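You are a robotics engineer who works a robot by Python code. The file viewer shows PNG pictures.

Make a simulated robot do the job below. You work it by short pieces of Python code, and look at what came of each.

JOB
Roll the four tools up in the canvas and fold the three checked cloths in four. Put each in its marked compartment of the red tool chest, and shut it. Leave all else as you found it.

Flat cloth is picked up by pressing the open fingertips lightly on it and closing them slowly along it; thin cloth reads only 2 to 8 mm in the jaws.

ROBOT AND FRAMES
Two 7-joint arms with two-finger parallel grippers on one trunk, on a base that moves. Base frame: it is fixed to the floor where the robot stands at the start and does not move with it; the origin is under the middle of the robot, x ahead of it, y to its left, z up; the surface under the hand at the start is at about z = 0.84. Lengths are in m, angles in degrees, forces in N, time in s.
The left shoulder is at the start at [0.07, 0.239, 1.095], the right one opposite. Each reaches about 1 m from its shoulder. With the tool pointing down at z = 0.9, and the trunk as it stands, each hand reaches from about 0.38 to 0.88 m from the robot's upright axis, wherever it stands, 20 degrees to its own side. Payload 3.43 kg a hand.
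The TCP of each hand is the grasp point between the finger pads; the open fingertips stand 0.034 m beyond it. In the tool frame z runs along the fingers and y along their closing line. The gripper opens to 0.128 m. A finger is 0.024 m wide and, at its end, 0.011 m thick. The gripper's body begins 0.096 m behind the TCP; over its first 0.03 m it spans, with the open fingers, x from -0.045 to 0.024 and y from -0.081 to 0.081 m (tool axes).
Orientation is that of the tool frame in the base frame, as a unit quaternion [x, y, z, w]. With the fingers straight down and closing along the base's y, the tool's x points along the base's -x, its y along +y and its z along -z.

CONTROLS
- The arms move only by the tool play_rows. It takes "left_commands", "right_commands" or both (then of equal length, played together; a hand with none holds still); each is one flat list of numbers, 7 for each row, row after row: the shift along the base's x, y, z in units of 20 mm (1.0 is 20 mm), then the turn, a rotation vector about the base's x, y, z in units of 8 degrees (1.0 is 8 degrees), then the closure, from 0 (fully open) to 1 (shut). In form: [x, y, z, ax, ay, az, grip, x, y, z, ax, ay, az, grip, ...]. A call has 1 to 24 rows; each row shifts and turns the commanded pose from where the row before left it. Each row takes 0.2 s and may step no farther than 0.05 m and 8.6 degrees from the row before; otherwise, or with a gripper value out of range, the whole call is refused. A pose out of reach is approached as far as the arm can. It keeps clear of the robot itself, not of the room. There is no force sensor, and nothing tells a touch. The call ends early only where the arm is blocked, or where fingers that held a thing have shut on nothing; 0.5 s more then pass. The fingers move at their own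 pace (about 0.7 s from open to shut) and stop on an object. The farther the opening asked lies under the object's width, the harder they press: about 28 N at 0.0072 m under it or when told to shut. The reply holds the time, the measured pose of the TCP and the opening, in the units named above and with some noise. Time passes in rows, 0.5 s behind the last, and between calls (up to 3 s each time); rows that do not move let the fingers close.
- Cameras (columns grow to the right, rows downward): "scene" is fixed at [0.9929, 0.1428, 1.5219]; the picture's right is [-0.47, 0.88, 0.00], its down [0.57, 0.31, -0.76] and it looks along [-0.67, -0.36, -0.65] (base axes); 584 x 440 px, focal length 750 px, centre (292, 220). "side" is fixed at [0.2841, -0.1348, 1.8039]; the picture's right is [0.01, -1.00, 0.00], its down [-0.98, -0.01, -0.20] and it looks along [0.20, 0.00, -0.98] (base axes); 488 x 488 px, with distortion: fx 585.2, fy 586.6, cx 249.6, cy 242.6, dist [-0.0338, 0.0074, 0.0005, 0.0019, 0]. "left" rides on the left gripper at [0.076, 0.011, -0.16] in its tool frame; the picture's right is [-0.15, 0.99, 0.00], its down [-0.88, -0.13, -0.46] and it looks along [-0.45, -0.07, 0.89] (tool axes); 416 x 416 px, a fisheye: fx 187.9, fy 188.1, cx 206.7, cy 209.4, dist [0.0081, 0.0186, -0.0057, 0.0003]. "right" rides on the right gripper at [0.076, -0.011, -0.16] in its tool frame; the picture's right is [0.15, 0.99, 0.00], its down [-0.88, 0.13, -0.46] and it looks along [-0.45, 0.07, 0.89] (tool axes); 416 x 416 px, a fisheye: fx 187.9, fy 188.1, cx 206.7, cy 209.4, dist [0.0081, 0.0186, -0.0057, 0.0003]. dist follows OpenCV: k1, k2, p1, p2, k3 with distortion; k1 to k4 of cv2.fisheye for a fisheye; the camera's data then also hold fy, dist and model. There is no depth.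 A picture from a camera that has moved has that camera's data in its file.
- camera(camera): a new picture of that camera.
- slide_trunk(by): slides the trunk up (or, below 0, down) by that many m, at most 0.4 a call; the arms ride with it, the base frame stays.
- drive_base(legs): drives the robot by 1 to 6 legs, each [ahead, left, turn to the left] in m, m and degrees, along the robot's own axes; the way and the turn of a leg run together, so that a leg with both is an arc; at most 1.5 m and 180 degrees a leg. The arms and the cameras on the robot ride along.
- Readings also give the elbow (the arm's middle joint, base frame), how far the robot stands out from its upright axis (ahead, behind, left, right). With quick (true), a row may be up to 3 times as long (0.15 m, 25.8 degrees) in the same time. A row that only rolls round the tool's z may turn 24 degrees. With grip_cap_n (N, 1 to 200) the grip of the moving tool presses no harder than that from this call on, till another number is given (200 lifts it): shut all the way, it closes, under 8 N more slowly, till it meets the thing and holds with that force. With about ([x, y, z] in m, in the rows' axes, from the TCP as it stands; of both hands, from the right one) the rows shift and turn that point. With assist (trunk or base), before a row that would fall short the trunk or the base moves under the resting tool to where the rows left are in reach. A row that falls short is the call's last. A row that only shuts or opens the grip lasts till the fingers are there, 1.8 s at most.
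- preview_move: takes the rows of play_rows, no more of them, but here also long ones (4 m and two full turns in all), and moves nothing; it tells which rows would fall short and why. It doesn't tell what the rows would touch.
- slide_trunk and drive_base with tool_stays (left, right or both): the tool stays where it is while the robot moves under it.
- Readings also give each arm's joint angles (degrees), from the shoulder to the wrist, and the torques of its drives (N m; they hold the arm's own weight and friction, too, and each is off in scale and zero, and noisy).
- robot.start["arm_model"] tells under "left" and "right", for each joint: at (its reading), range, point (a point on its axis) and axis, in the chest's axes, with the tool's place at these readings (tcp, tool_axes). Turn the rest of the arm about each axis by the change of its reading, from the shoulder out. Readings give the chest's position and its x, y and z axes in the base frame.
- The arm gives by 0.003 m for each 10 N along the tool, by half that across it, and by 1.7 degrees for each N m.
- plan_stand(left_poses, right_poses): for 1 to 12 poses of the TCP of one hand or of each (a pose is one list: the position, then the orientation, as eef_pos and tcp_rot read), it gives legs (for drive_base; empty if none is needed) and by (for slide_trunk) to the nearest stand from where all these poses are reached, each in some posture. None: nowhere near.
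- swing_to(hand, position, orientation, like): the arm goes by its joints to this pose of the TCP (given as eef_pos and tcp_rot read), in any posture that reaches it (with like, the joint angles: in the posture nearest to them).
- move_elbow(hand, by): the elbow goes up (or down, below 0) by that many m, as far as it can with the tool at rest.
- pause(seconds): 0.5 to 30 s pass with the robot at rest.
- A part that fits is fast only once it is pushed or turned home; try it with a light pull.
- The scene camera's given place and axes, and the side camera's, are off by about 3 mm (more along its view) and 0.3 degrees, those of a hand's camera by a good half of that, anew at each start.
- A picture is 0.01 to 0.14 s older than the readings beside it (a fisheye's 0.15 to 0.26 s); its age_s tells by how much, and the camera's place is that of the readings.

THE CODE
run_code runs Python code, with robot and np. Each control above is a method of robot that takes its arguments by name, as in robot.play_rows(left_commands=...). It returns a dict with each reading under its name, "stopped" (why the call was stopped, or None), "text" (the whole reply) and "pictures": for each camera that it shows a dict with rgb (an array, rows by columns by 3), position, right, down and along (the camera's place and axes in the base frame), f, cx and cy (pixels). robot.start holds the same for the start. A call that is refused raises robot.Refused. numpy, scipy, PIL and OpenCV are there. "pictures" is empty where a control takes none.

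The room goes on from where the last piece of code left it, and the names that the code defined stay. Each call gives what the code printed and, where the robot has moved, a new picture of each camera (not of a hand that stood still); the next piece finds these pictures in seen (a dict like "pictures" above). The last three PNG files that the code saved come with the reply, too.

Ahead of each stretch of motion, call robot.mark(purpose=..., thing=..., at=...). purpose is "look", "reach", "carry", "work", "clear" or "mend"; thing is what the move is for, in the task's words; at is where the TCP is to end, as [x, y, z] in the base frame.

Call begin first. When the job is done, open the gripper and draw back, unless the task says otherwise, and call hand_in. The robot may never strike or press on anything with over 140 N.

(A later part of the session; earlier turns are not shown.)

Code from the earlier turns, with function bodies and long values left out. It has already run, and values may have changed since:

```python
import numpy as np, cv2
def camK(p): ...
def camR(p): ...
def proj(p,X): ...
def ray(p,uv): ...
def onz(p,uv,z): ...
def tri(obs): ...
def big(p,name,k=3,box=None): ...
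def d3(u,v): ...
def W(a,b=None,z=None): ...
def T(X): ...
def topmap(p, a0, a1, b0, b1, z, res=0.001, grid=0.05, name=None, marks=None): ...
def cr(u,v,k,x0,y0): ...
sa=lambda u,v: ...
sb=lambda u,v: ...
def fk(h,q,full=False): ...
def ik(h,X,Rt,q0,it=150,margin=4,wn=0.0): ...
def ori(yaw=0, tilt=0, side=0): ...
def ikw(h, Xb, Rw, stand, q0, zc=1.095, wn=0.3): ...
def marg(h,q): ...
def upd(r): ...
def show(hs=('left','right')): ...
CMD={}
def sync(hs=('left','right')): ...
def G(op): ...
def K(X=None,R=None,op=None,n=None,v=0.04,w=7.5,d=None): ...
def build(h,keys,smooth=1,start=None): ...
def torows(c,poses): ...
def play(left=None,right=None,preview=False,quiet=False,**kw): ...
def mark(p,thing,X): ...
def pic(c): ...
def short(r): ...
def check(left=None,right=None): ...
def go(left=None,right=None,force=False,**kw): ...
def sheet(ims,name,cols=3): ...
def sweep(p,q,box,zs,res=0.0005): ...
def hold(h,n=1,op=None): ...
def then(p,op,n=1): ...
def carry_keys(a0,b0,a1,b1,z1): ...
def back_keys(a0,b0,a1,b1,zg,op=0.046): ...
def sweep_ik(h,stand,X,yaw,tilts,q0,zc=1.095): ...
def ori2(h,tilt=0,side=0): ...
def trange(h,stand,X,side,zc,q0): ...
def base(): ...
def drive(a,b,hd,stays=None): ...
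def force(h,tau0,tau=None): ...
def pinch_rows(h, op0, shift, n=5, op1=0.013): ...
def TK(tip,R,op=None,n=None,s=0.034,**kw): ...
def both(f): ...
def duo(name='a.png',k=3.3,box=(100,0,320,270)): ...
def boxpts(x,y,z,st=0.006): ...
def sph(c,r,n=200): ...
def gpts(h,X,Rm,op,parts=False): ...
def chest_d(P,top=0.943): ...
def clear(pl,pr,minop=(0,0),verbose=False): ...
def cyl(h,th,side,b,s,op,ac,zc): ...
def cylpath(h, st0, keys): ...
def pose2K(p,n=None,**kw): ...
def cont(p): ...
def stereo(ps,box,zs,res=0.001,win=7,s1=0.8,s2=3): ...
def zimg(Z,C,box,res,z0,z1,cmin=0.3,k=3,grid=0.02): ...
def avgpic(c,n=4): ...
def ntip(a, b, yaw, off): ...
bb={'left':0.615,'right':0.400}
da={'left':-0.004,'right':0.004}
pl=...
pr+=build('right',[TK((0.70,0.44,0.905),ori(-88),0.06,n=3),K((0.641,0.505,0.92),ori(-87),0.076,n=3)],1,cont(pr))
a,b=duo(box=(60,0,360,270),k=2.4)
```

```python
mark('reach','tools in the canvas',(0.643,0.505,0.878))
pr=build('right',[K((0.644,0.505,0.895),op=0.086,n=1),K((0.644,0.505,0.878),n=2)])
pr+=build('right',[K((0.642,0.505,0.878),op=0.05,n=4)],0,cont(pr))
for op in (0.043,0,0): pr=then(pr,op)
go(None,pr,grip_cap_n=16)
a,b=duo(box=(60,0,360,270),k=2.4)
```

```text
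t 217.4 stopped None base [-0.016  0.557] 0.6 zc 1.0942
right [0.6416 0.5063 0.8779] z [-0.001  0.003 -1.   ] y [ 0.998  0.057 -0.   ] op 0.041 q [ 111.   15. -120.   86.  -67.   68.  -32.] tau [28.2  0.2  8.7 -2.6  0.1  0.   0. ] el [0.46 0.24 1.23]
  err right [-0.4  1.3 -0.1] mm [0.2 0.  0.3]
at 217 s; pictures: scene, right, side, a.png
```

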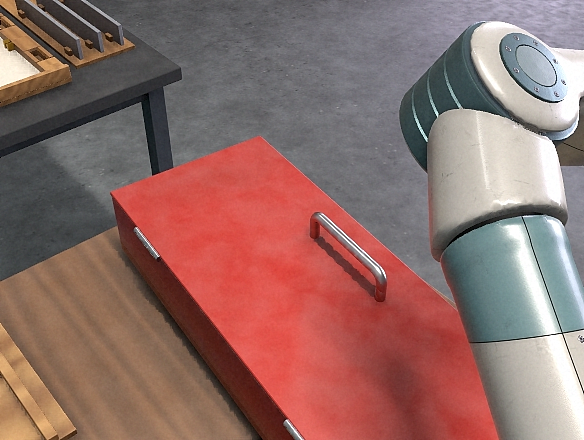

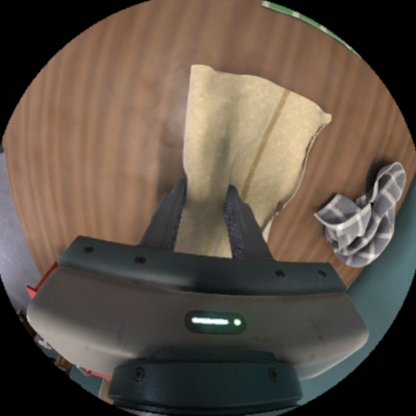

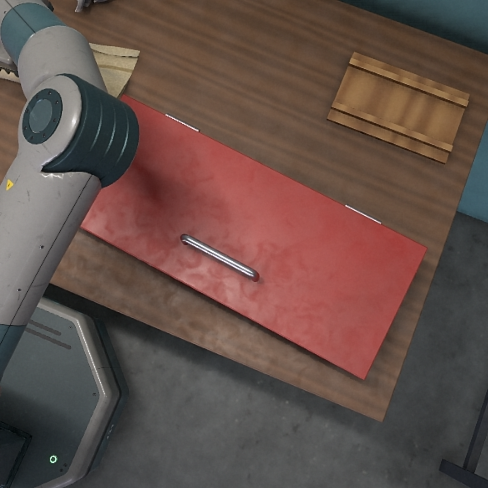

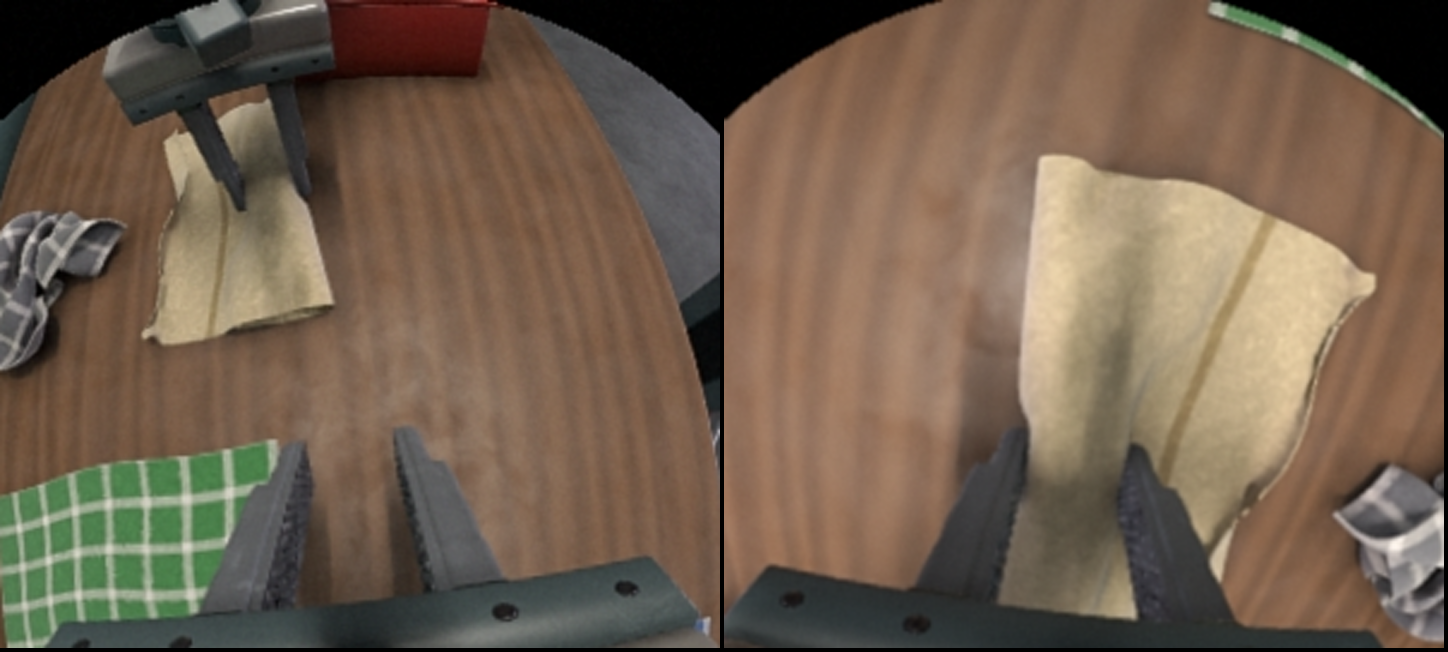

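```python
mark('work','tools in the canvas',(0.345,0.515,0.962))
pr=build('right',[K((0.635,0.505,0.905),n=3),K((0.58,0.508,0.962),ori(-89),n=4),K((0.35,0.515,0.962),ori2('right',-6),n=8)])
pl=hold('left',4)+build('left',[TK((0.45,0.77,0.925),ori2('left',0,42),n=9)])
clear(pl,pr,(0,0.04))
go(pl,pr)
a,b=duo(box=(60,0,360,270),k=2.4); big(a,'b.png',6,(110,0,290,170))
```

```text
rows 16 min mm [finger-finger, body, ltip, rtip, lbody, rbody, chest] [232. 162.  77.   9. 151. 139. 129.] at [ 4  4 13  0 13  0  0]
STOPPED time_s: 221.2
left_eef_pos: [0.7137, 0.567, 0.9507]
left_tcp_rot: [-0.523, 0.774, -0.202, -0.296]
left_opening: 0.0391
left_joint angles: [108.1, 71.2, -106.0, 124.8, -55.2, 56.0, -47.7]
left_joint torques: [17.15, -4.58, 8.45, 0.12, 0.64, -0.6, 0.04]
left_elbow: [0.644, 1.028, 1.139]
right_eef_pos: [0.5178, 0.3478, 0.9622]
right_tcp_rot: [0.827, 0.559, -0.031, -0.042]
right_opening: 0.0131
right_joint angles: [129.6, 18.6, -113.0, 131.6, -57.9, 60.3, 5.7]
right_joint torques: [19.11, -0.35, 6.79, -2.83, 0.38, 0.25, 0.05]
right_elbow: [0.441, 0.053, 1.35]
left joints allow a turn about the tool's z of: [130.0, -230.0]
right joints allow a turn about the tool's z of: [220.0, -200.0]
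trunk travel left (down, up): [-0.575, 0.365]
robot x, y, heading: [0.1938, 0.5224, -21.4]
stands out: [0.53, 0.3, 0.71, 0.43]
chest position: [0.2005, 0.5218, 1.0946]
chest axes: [[0.9311, -0.3649, -0.0034], [0.3649, 0.9311, -0.0013], [0.0037, 0.0, 1.0]]
stopped in row 16 (right hand): the held thing left the tool; the commanded pose is now the measured one
Traceback (most recent call last):
  File "code66", line 6, in <module>
    go(pl,pr)
    ~~^^^^^^^
RuntimeError: stopped
at 221 s; pictures: scene, right, left, side
```

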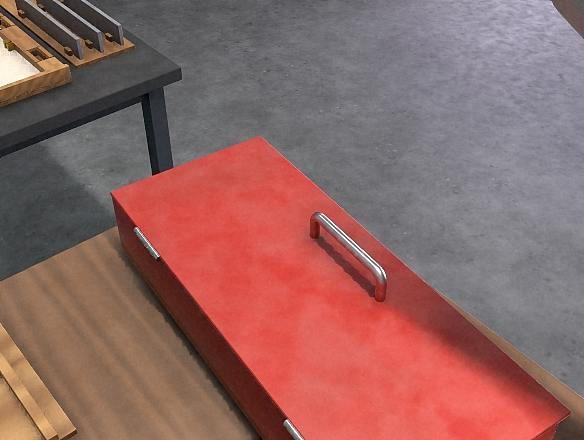

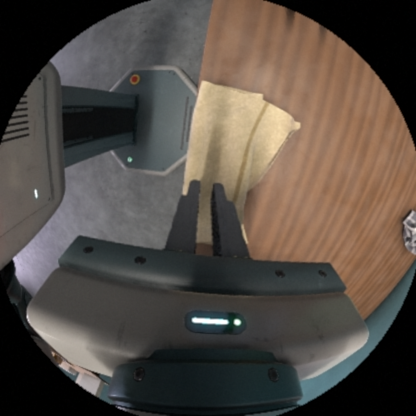

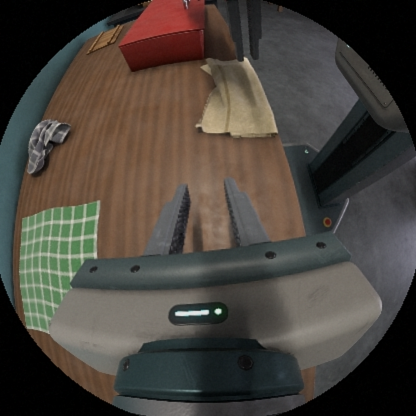

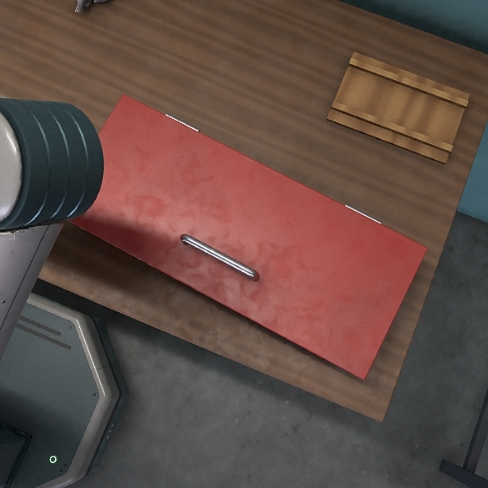

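```python
a=avgpic('left'); b=avgpic('right'); P12=dict(left=a,right=b)
big(a,'a.png',10,(180,40,300,160)); big(b,'b.png',6,(160,60,320,270))
sheet([topmap(p,0.26,0.50,0.35,0.68,z,0.00048,0.02) for z in (0.842,0.858) for p in (a,b)],'c.png',2)
```

```text
at 222 s; pictures: a.png, b.png, c.png
```

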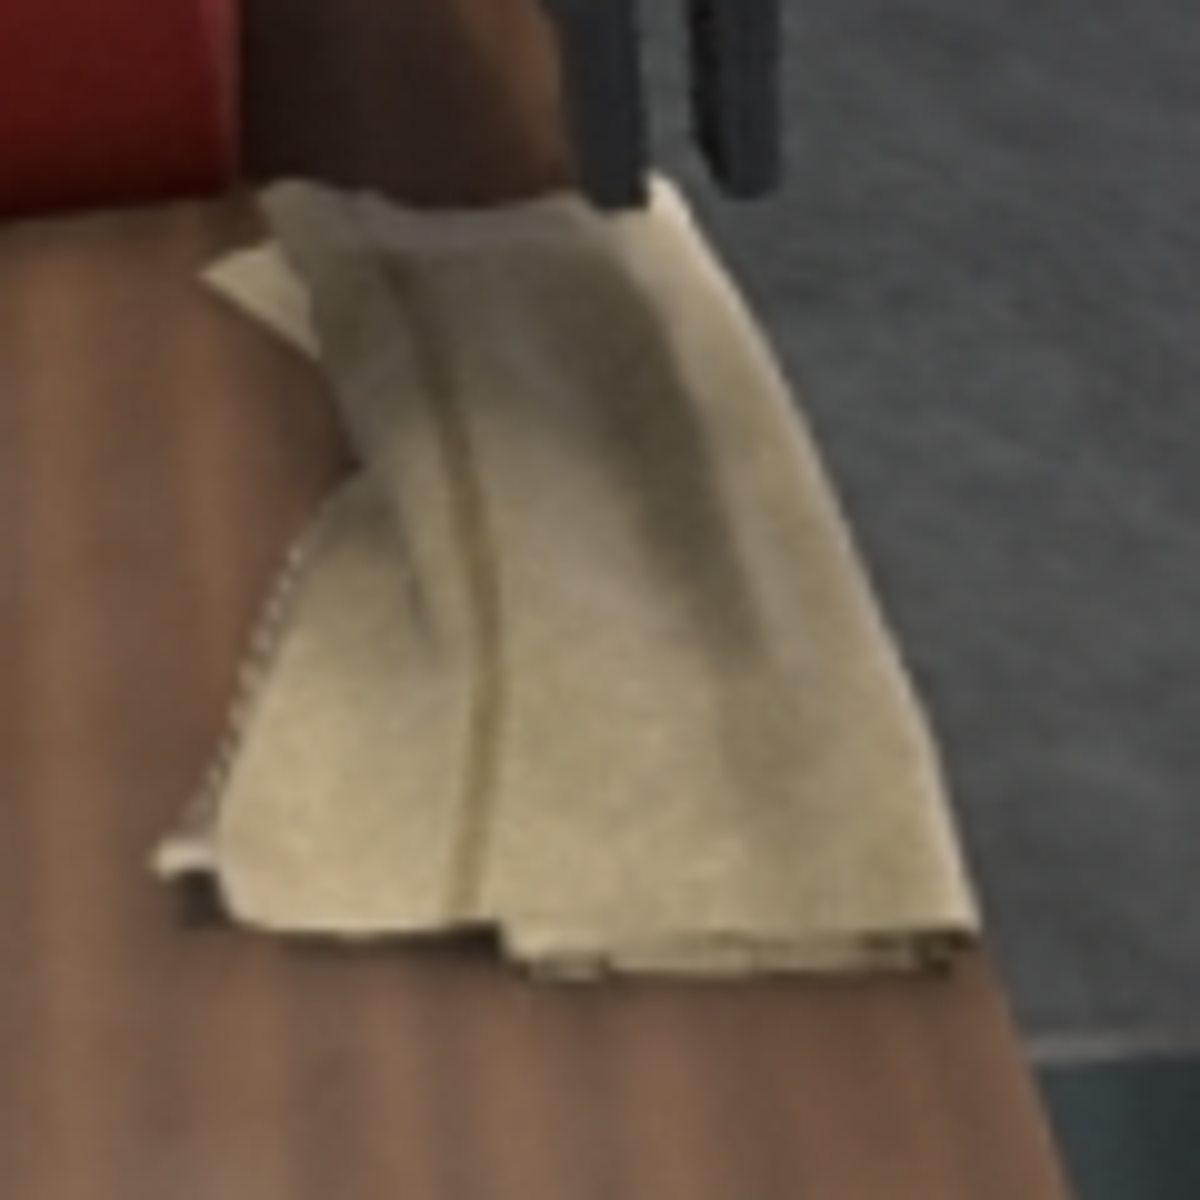

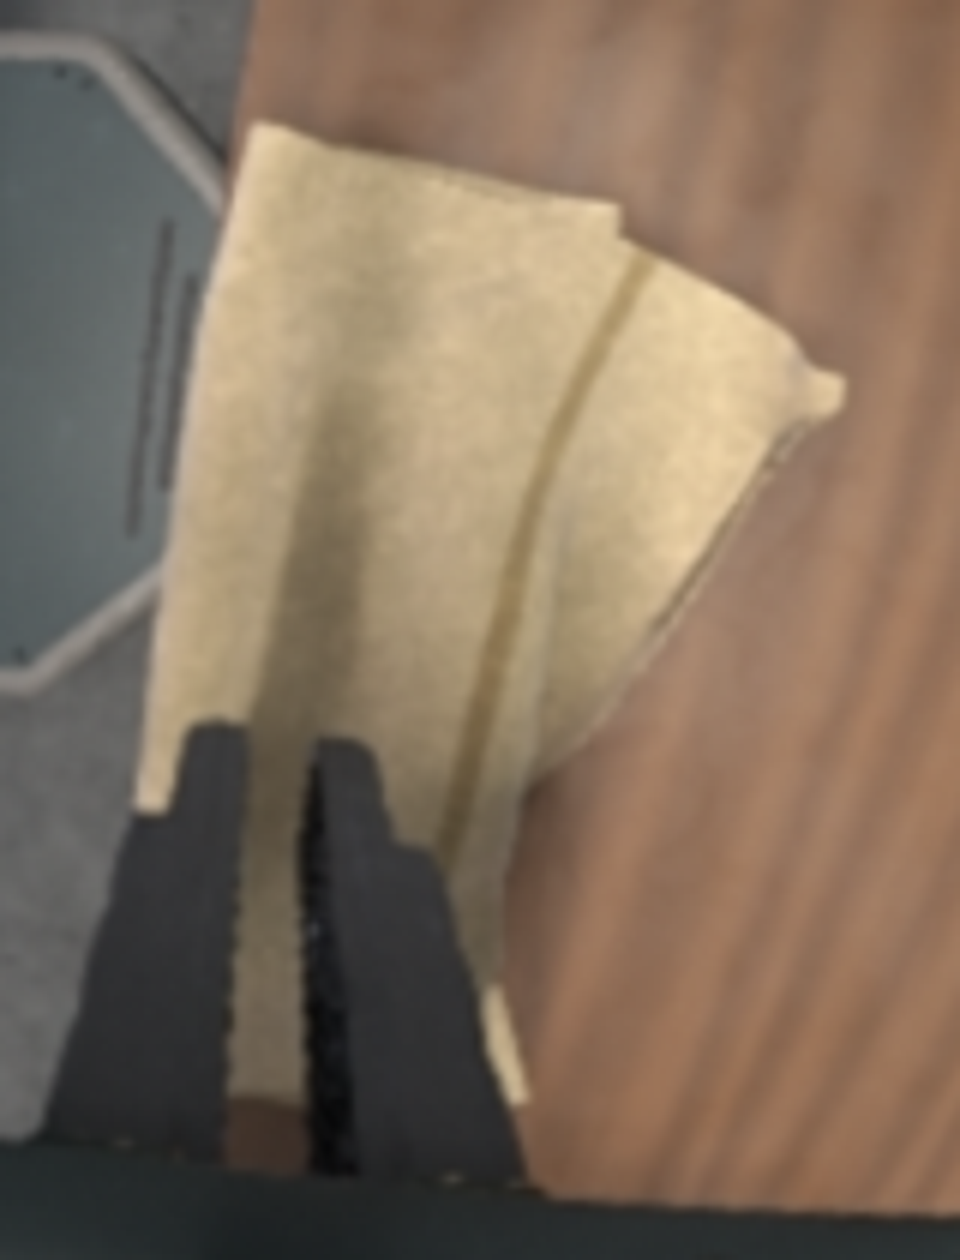

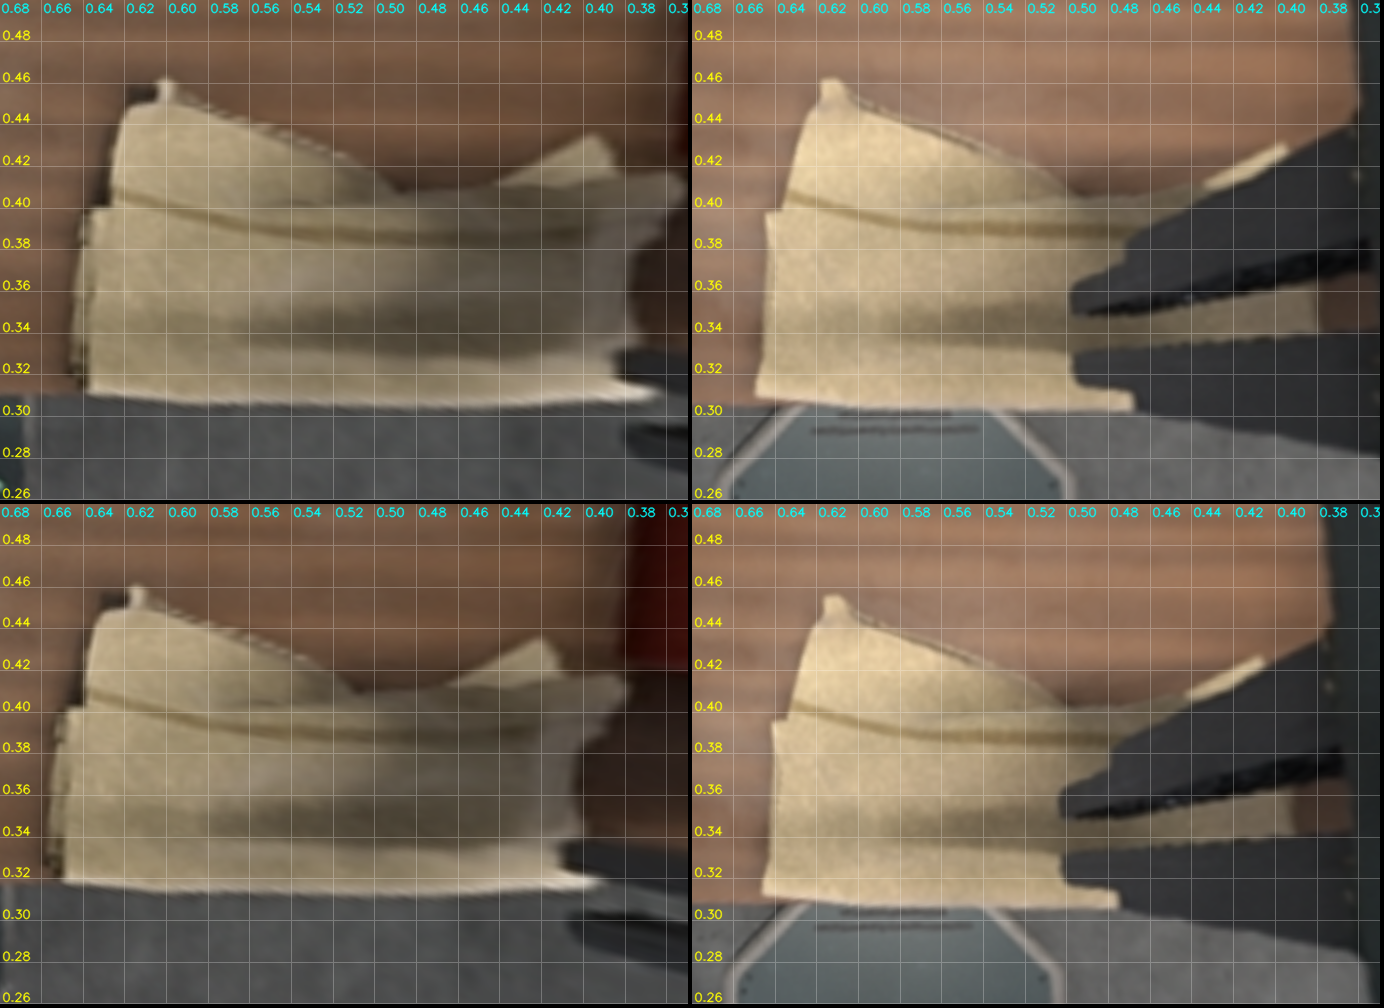

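```python
sync(); CMD['right']['g']=G(0.013)
mark('mend','tools in the canvas',(0.386,0.405,0.874))
pl=build('left',[TK((0.39,0.66,0.89),ori2('left',-2,10),0.034,n=6),TK((0.385,0.632,0.865),ori2('left',-3,1),n=2),TK((0.385,0.632,0.8395),ori2('left',-3,1),n=3)])
pr=build('right',[TK((0.385,0.41,0.91),ori2('right',-4,1),0.034,n=4),TK((0.386,0.405,0.865),ori2('right',-3,1),n=4),TK((0.386,0.405,0.840),ori2('right',-3,1),n=3)])
clear(pl,pr)
go(pl,pr,grip_cap_n=200)
a,b=duo()
```

```text
rows 12 min mm [finger-finger, body, ltip, rtip, lbody, rbody, chest] [203.  14.  -2.  -2. 125. 125.  25.] at [ 8  8 11 11 11 11 11]
t 224.5 stopped None base [-0.016  0.557] 0.6 zc 1.0952
left [0.3862 0.6317 0.8764] z [-0.051 -0.019 -0.999] y [-0.999 -0.002  0.051] op 0.0331 q [ 115.   23. -114.  132.  -79.   63.   11.] tau [21.6  0.3  5.4 -1.4 -0.2 -0.   0.1] el [0.43 0.94 1.25]
right [0.3874 0.4033 0.877 ] z [-0.048  0.022 -0.999] y [ 0.999  0.005 -0.047] op 0.0344 q [ 123.   34. -126.  138.  -80.   58.    2.] tau [16.1 -4.6  4.1 -0.1  0.4  0.1  0. ] el [0.38 0.1  1.28]
  err left [-0.6 -0.9  3. ] mm [-0.1 -0.1  0.1]
  err right [-0.3 -1.1  3.1] mm [ 0.3 -0.3  0.3]
at 224 s; pictures: scene, right, left, side, a.png
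```

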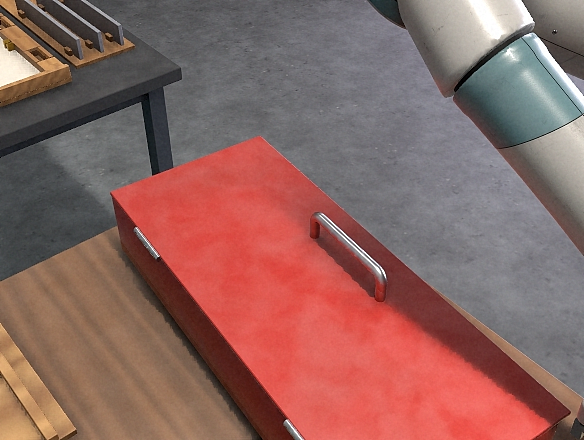

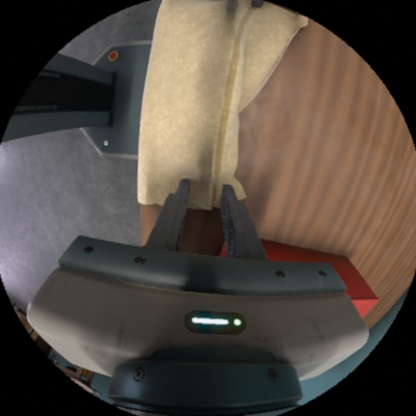

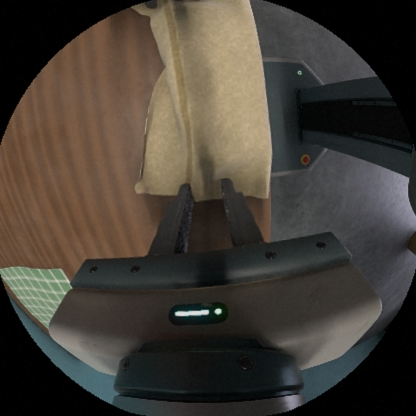

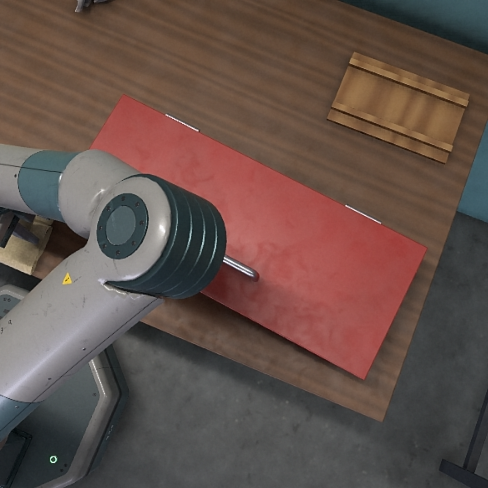

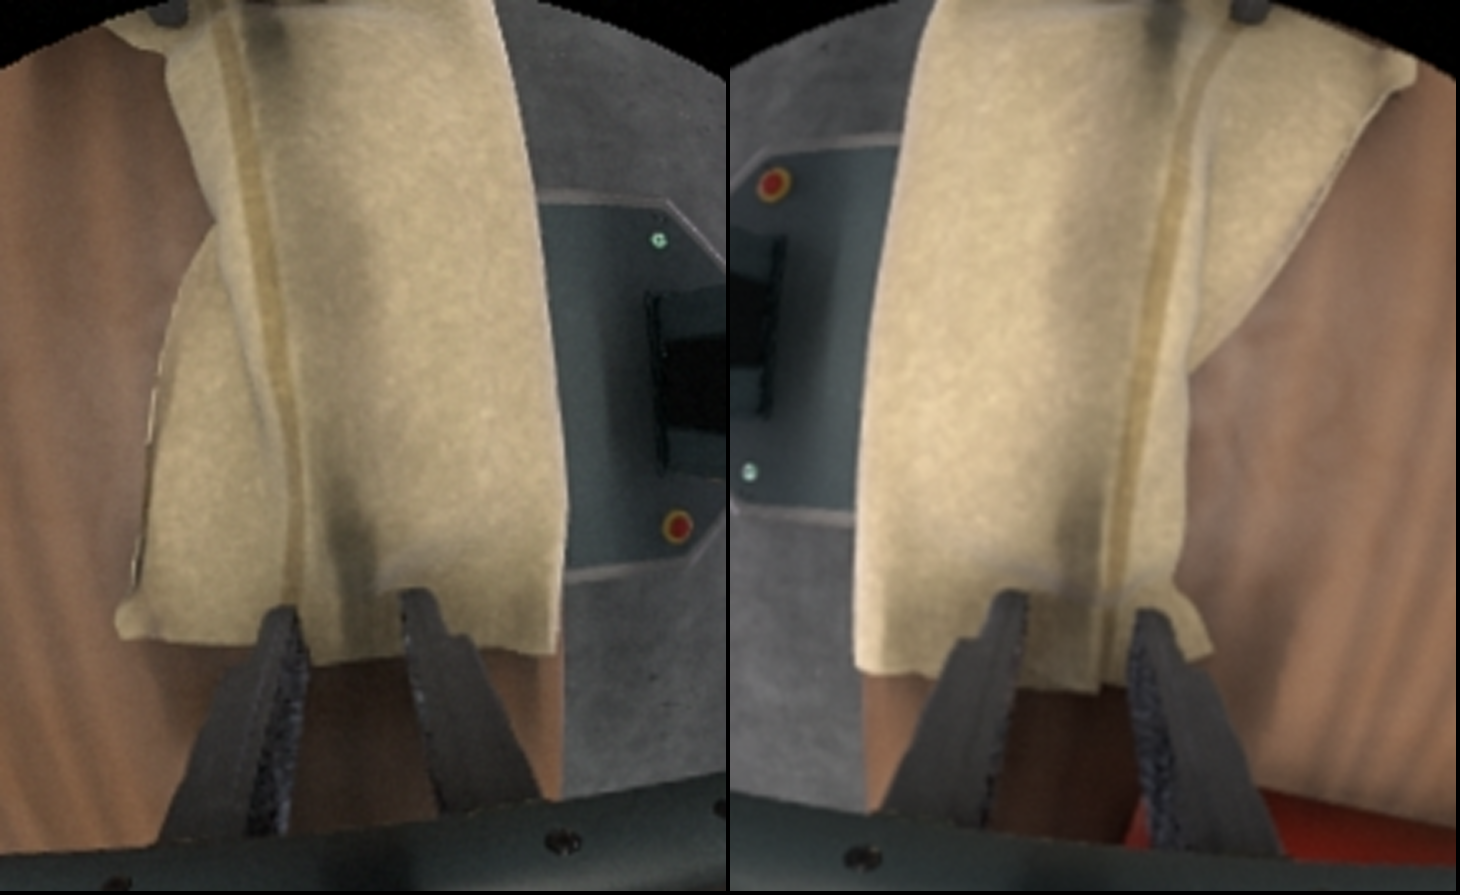

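```python
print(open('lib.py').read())
import inspect
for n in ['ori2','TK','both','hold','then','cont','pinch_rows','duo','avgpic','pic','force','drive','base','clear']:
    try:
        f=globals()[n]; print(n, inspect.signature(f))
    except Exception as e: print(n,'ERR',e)
show()
```

```text
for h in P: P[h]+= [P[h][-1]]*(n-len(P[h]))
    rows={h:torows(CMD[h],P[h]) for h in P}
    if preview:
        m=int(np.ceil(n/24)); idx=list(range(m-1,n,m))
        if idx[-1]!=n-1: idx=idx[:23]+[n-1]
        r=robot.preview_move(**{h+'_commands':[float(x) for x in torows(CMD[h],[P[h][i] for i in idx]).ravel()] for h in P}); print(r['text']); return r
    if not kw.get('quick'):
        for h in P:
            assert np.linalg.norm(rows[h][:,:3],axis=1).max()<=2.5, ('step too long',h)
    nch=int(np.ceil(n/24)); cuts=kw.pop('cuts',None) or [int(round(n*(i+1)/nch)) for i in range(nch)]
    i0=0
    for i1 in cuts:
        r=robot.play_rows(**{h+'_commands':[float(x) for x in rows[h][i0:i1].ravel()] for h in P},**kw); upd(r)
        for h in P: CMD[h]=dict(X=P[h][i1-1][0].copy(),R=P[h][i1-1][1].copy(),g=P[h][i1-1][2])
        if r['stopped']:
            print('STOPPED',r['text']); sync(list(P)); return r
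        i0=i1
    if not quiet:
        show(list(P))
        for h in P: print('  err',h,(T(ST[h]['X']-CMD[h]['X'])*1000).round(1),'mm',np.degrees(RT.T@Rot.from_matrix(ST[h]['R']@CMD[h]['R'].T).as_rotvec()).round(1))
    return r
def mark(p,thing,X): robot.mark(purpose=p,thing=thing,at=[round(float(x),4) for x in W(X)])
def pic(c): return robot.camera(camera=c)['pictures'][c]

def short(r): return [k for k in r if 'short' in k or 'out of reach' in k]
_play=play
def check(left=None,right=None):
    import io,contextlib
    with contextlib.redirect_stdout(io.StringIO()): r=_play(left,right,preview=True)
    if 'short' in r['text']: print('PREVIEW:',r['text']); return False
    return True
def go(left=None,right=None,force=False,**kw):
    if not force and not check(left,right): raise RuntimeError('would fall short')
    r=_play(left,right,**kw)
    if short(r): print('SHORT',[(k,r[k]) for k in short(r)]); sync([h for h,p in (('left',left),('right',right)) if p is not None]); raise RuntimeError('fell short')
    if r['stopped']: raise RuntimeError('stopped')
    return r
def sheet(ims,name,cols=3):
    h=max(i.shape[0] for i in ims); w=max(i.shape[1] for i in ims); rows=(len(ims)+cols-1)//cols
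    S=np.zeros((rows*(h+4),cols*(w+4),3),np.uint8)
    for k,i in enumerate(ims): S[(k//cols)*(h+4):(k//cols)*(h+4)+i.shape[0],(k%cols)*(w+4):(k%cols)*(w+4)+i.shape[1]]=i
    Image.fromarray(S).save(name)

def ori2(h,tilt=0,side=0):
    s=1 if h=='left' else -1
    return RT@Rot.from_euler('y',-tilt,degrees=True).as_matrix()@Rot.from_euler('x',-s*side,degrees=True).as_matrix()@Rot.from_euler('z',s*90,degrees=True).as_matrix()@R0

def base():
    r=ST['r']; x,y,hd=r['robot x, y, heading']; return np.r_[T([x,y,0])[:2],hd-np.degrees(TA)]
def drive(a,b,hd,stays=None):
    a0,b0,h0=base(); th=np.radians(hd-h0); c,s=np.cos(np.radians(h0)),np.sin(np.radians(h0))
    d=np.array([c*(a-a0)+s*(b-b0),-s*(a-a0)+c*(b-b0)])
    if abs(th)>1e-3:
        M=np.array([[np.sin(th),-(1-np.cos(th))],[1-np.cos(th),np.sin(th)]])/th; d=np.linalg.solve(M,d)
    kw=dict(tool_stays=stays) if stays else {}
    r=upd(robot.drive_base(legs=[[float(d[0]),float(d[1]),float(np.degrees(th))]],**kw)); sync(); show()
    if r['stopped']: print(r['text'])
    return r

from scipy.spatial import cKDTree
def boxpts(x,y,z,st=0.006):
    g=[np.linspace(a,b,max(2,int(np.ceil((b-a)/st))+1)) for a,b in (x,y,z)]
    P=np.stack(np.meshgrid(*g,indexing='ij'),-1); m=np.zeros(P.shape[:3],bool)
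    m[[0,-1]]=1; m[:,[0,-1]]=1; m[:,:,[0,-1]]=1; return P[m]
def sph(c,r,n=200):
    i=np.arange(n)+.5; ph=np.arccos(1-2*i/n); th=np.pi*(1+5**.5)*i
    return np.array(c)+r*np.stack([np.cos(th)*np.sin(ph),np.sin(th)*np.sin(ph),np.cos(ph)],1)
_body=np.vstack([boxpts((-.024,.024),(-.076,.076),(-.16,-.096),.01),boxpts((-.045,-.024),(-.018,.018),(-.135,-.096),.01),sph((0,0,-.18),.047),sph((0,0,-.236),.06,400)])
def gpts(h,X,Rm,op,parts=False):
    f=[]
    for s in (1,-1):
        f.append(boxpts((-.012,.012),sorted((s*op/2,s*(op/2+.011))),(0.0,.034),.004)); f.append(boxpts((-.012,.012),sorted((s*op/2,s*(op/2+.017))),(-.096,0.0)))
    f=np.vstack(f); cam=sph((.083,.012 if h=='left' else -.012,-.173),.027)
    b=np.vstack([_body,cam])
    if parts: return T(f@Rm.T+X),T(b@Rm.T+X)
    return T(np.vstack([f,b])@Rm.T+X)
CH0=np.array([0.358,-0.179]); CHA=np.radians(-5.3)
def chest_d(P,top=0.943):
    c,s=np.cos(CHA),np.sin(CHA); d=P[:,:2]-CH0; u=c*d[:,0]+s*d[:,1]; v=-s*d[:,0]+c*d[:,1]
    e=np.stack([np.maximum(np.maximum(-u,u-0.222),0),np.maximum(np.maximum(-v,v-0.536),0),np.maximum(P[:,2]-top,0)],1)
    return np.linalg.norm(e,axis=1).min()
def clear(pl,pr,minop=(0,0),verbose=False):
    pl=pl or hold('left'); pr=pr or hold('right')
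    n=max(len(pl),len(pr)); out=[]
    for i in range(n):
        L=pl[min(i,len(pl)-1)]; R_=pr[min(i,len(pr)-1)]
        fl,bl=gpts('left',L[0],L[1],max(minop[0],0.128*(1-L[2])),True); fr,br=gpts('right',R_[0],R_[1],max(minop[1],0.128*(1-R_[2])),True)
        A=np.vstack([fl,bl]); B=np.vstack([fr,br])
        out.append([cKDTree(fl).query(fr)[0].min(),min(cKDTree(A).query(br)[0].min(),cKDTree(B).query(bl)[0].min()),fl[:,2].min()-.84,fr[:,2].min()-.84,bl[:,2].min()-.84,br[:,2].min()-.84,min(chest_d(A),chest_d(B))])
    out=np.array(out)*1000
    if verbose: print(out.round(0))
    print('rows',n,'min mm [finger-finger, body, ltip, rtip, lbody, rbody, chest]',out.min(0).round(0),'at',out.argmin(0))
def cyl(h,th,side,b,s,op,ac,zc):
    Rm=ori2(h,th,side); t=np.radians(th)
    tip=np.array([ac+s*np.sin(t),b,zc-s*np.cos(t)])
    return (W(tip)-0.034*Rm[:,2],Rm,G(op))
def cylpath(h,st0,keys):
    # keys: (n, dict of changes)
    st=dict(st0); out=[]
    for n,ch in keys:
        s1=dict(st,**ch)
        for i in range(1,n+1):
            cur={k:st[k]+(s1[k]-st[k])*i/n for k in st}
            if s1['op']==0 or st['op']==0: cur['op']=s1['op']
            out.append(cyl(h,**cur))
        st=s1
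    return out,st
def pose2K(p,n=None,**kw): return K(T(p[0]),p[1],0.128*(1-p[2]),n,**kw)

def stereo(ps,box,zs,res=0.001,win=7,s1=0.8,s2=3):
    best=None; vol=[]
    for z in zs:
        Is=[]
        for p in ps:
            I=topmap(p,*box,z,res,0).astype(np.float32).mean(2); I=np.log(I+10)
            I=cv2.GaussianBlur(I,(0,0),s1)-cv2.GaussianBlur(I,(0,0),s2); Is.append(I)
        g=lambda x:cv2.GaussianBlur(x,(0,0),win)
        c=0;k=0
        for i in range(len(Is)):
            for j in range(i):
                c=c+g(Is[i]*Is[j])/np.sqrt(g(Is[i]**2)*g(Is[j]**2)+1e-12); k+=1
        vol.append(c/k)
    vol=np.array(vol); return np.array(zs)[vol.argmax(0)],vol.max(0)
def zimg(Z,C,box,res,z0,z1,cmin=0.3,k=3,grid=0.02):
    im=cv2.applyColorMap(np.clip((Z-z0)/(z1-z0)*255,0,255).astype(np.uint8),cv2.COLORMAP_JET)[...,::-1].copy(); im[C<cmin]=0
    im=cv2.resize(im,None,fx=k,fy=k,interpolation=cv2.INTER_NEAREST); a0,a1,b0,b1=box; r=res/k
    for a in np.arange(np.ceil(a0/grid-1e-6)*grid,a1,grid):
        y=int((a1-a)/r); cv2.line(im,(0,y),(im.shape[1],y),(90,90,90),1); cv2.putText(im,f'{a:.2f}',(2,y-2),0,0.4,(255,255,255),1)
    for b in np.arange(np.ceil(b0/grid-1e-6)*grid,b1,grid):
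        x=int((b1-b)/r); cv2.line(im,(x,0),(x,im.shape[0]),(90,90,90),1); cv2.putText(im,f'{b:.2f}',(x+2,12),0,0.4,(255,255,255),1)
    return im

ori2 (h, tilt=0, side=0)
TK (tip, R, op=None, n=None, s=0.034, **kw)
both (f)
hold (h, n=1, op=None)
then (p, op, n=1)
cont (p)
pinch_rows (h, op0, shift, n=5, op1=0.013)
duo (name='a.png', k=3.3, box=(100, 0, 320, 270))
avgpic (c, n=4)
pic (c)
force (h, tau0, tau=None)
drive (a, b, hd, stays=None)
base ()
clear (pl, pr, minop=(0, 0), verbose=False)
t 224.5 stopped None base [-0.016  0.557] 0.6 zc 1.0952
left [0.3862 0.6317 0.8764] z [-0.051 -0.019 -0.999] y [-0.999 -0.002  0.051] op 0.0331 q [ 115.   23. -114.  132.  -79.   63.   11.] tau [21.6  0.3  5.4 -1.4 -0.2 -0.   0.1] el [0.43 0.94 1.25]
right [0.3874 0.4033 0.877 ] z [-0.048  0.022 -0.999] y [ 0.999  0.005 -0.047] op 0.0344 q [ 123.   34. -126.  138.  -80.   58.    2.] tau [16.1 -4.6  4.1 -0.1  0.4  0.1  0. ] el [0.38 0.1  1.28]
at 224 s; pictures: none, as the robot has not moved
```

```python
s=open('lib.py').read()
print(s[:s.index('for h in P: P[h]+=')])
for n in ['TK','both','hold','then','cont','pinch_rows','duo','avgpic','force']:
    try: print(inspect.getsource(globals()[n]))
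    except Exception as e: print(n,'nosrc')
ps={c:pic(c) for c in ['scene','side','left','right']}
sheet([ps[c]['rgb'] for c in ps],'a.png',2)
```

```text
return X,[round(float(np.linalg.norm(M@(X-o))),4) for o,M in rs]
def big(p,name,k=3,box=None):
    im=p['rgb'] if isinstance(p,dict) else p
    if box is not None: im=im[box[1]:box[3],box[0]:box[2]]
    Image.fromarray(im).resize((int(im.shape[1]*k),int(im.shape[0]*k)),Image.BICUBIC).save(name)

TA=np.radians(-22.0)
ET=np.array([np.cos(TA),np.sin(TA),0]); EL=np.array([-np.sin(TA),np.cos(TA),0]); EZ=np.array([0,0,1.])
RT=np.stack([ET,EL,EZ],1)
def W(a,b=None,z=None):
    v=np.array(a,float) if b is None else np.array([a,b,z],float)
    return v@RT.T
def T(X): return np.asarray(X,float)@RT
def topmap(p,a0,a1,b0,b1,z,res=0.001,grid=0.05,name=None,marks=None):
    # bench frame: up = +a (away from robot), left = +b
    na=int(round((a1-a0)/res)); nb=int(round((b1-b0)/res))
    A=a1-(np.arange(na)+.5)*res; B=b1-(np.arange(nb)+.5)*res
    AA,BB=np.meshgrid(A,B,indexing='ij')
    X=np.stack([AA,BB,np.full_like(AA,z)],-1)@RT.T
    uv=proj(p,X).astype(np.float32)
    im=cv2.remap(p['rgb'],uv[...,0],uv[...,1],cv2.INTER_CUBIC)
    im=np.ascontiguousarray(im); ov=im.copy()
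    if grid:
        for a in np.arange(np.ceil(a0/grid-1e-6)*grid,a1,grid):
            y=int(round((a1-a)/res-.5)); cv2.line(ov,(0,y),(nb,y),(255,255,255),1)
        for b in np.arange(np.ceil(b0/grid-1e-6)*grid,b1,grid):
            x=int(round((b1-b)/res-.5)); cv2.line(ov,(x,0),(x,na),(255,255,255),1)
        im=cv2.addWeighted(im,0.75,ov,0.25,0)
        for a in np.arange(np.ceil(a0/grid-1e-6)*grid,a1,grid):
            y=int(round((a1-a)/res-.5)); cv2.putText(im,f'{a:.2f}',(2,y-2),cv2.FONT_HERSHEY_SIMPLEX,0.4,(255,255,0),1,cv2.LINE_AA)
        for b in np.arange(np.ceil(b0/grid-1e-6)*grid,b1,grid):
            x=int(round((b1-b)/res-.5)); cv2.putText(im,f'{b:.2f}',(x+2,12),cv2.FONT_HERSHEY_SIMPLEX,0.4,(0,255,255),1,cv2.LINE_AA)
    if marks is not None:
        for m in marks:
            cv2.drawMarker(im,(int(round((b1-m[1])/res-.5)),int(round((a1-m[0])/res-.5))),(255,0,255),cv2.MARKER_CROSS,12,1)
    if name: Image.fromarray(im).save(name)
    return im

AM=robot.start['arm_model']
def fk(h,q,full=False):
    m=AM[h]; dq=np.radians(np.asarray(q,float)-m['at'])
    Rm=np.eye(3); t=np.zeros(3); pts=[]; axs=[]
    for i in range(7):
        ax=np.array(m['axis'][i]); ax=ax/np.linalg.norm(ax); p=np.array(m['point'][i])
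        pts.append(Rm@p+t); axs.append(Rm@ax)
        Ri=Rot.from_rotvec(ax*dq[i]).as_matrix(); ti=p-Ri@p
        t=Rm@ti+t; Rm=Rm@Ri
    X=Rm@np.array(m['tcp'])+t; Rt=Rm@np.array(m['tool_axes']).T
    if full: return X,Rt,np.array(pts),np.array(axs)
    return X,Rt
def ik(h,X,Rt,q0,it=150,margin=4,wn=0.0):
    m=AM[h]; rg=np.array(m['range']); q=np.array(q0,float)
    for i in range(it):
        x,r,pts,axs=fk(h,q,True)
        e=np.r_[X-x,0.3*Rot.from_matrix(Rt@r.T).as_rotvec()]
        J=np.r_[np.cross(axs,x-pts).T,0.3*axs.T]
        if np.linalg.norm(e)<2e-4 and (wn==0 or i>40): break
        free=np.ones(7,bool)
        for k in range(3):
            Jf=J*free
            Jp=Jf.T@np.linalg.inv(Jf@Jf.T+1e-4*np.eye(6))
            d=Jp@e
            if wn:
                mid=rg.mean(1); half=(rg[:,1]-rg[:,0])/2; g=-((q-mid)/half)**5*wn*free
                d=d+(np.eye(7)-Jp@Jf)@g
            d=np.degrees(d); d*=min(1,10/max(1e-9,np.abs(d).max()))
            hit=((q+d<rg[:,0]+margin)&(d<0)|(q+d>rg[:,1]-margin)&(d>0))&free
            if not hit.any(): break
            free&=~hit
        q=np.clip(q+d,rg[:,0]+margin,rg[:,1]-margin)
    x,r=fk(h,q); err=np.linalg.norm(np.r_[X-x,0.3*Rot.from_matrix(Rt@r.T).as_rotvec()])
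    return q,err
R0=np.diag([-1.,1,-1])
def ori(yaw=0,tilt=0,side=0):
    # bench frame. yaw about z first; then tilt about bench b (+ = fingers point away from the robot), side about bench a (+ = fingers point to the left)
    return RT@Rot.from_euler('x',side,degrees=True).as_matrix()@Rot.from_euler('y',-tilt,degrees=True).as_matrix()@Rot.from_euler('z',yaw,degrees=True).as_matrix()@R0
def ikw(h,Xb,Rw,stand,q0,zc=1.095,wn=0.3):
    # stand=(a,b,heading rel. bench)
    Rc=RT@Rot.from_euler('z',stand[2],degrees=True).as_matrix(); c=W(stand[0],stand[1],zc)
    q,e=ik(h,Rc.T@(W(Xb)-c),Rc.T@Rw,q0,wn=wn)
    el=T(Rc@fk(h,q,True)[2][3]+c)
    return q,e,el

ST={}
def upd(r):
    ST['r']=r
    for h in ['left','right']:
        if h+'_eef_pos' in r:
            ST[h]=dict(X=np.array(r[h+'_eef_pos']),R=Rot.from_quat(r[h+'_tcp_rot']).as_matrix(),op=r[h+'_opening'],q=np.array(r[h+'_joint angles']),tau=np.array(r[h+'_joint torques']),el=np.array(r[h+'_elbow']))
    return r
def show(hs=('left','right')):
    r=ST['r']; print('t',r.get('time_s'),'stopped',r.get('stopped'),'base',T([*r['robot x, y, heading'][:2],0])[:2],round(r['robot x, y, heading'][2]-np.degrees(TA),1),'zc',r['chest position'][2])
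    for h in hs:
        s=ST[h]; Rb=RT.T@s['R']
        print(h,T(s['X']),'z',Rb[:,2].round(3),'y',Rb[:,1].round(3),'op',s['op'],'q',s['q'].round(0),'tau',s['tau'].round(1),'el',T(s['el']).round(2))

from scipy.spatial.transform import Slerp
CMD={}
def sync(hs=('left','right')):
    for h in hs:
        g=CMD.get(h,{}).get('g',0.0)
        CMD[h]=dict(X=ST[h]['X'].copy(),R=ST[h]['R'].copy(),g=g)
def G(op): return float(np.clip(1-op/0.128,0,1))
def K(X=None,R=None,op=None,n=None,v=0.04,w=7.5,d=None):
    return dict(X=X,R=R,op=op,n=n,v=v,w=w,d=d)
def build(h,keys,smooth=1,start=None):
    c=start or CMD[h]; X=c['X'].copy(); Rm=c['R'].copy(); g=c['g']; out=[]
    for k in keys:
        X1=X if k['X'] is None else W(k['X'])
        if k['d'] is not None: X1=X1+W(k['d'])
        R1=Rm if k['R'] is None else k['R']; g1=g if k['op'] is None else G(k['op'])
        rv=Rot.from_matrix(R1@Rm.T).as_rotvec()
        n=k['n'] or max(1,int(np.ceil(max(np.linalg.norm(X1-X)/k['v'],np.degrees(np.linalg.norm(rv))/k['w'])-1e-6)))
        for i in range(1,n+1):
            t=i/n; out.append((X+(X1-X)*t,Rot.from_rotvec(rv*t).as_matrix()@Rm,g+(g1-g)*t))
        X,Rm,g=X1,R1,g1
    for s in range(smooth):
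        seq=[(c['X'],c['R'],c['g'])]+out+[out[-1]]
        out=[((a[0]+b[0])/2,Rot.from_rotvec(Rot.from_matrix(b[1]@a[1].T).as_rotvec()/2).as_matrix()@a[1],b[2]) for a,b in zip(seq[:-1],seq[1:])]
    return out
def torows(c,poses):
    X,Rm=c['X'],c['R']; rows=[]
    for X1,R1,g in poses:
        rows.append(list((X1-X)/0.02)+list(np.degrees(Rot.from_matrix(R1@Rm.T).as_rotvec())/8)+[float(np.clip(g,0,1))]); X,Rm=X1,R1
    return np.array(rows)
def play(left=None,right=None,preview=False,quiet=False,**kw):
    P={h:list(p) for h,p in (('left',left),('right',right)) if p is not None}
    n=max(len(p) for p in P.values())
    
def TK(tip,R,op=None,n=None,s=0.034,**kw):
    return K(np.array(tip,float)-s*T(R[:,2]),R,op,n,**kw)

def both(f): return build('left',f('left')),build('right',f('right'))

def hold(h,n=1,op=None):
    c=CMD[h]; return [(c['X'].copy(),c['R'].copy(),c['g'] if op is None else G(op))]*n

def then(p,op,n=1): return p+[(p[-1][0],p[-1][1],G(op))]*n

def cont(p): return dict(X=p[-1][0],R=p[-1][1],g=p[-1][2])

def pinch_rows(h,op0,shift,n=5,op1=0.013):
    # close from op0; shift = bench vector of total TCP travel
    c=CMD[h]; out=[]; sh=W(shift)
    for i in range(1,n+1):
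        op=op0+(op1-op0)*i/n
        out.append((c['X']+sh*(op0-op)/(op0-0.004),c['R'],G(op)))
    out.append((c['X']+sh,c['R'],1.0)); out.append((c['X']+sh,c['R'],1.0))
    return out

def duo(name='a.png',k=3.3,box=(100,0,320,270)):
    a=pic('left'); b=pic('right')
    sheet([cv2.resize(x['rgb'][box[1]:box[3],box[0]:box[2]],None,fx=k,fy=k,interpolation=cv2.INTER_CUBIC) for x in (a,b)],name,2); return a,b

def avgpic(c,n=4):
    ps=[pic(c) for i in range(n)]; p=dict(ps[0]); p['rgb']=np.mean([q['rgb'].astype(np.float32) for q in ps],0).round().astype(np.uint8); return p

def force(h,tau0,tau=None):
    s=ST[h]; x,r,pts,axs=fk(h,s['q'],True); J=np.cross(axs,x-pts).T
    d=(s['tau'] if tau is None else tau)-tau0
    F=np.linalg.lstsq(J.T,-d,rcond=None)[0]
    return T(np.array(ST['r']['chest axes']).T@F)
at 224 s; pictures: a.png
```

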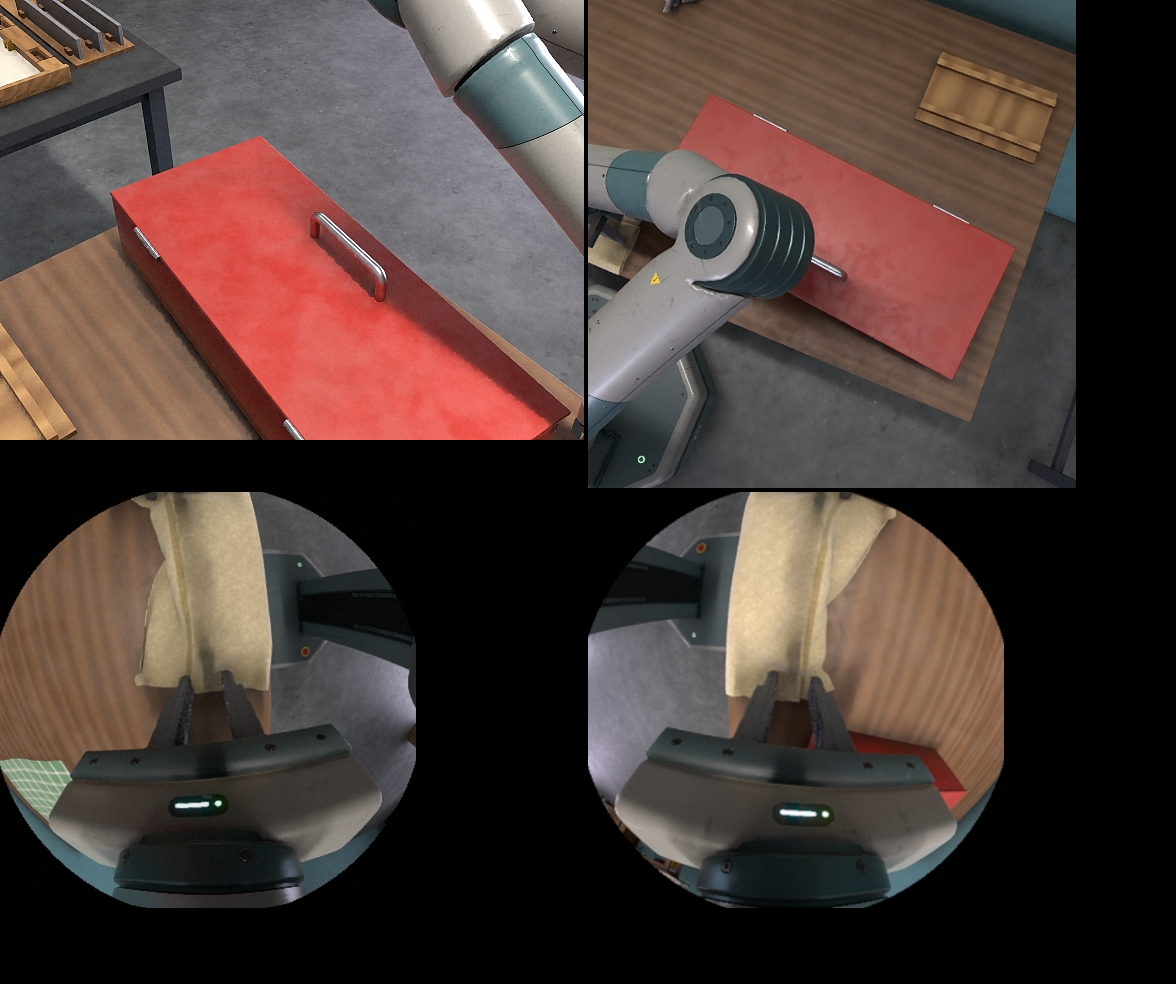

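```python
L,R_=avgpic('left'),avgpic('right')
sheet([cv2.resize(x['rgb'][0:270,100:320],None,fx=3.3,fy=3.3,interpolation=cv2.INTER_CUBIC) for x in (L,R_)],'a.png',2)
sheet([topmap(x,0.27,0.5,0.34,0.70,0.85,0.0005,0.02) for x in (L,R_)],'b.png',1)
print({h:(T(CMD[h]['X']),CMD[h]['g']) for h in CMD})
```

```text
{'left': (array([0.3868, 0.6326, 0.8734]), 0.734375), 'right': (array([0.3878, 0.4044, 0.8739]), 0.734375)}
at 224 s; pictures: a.png, b.png
```

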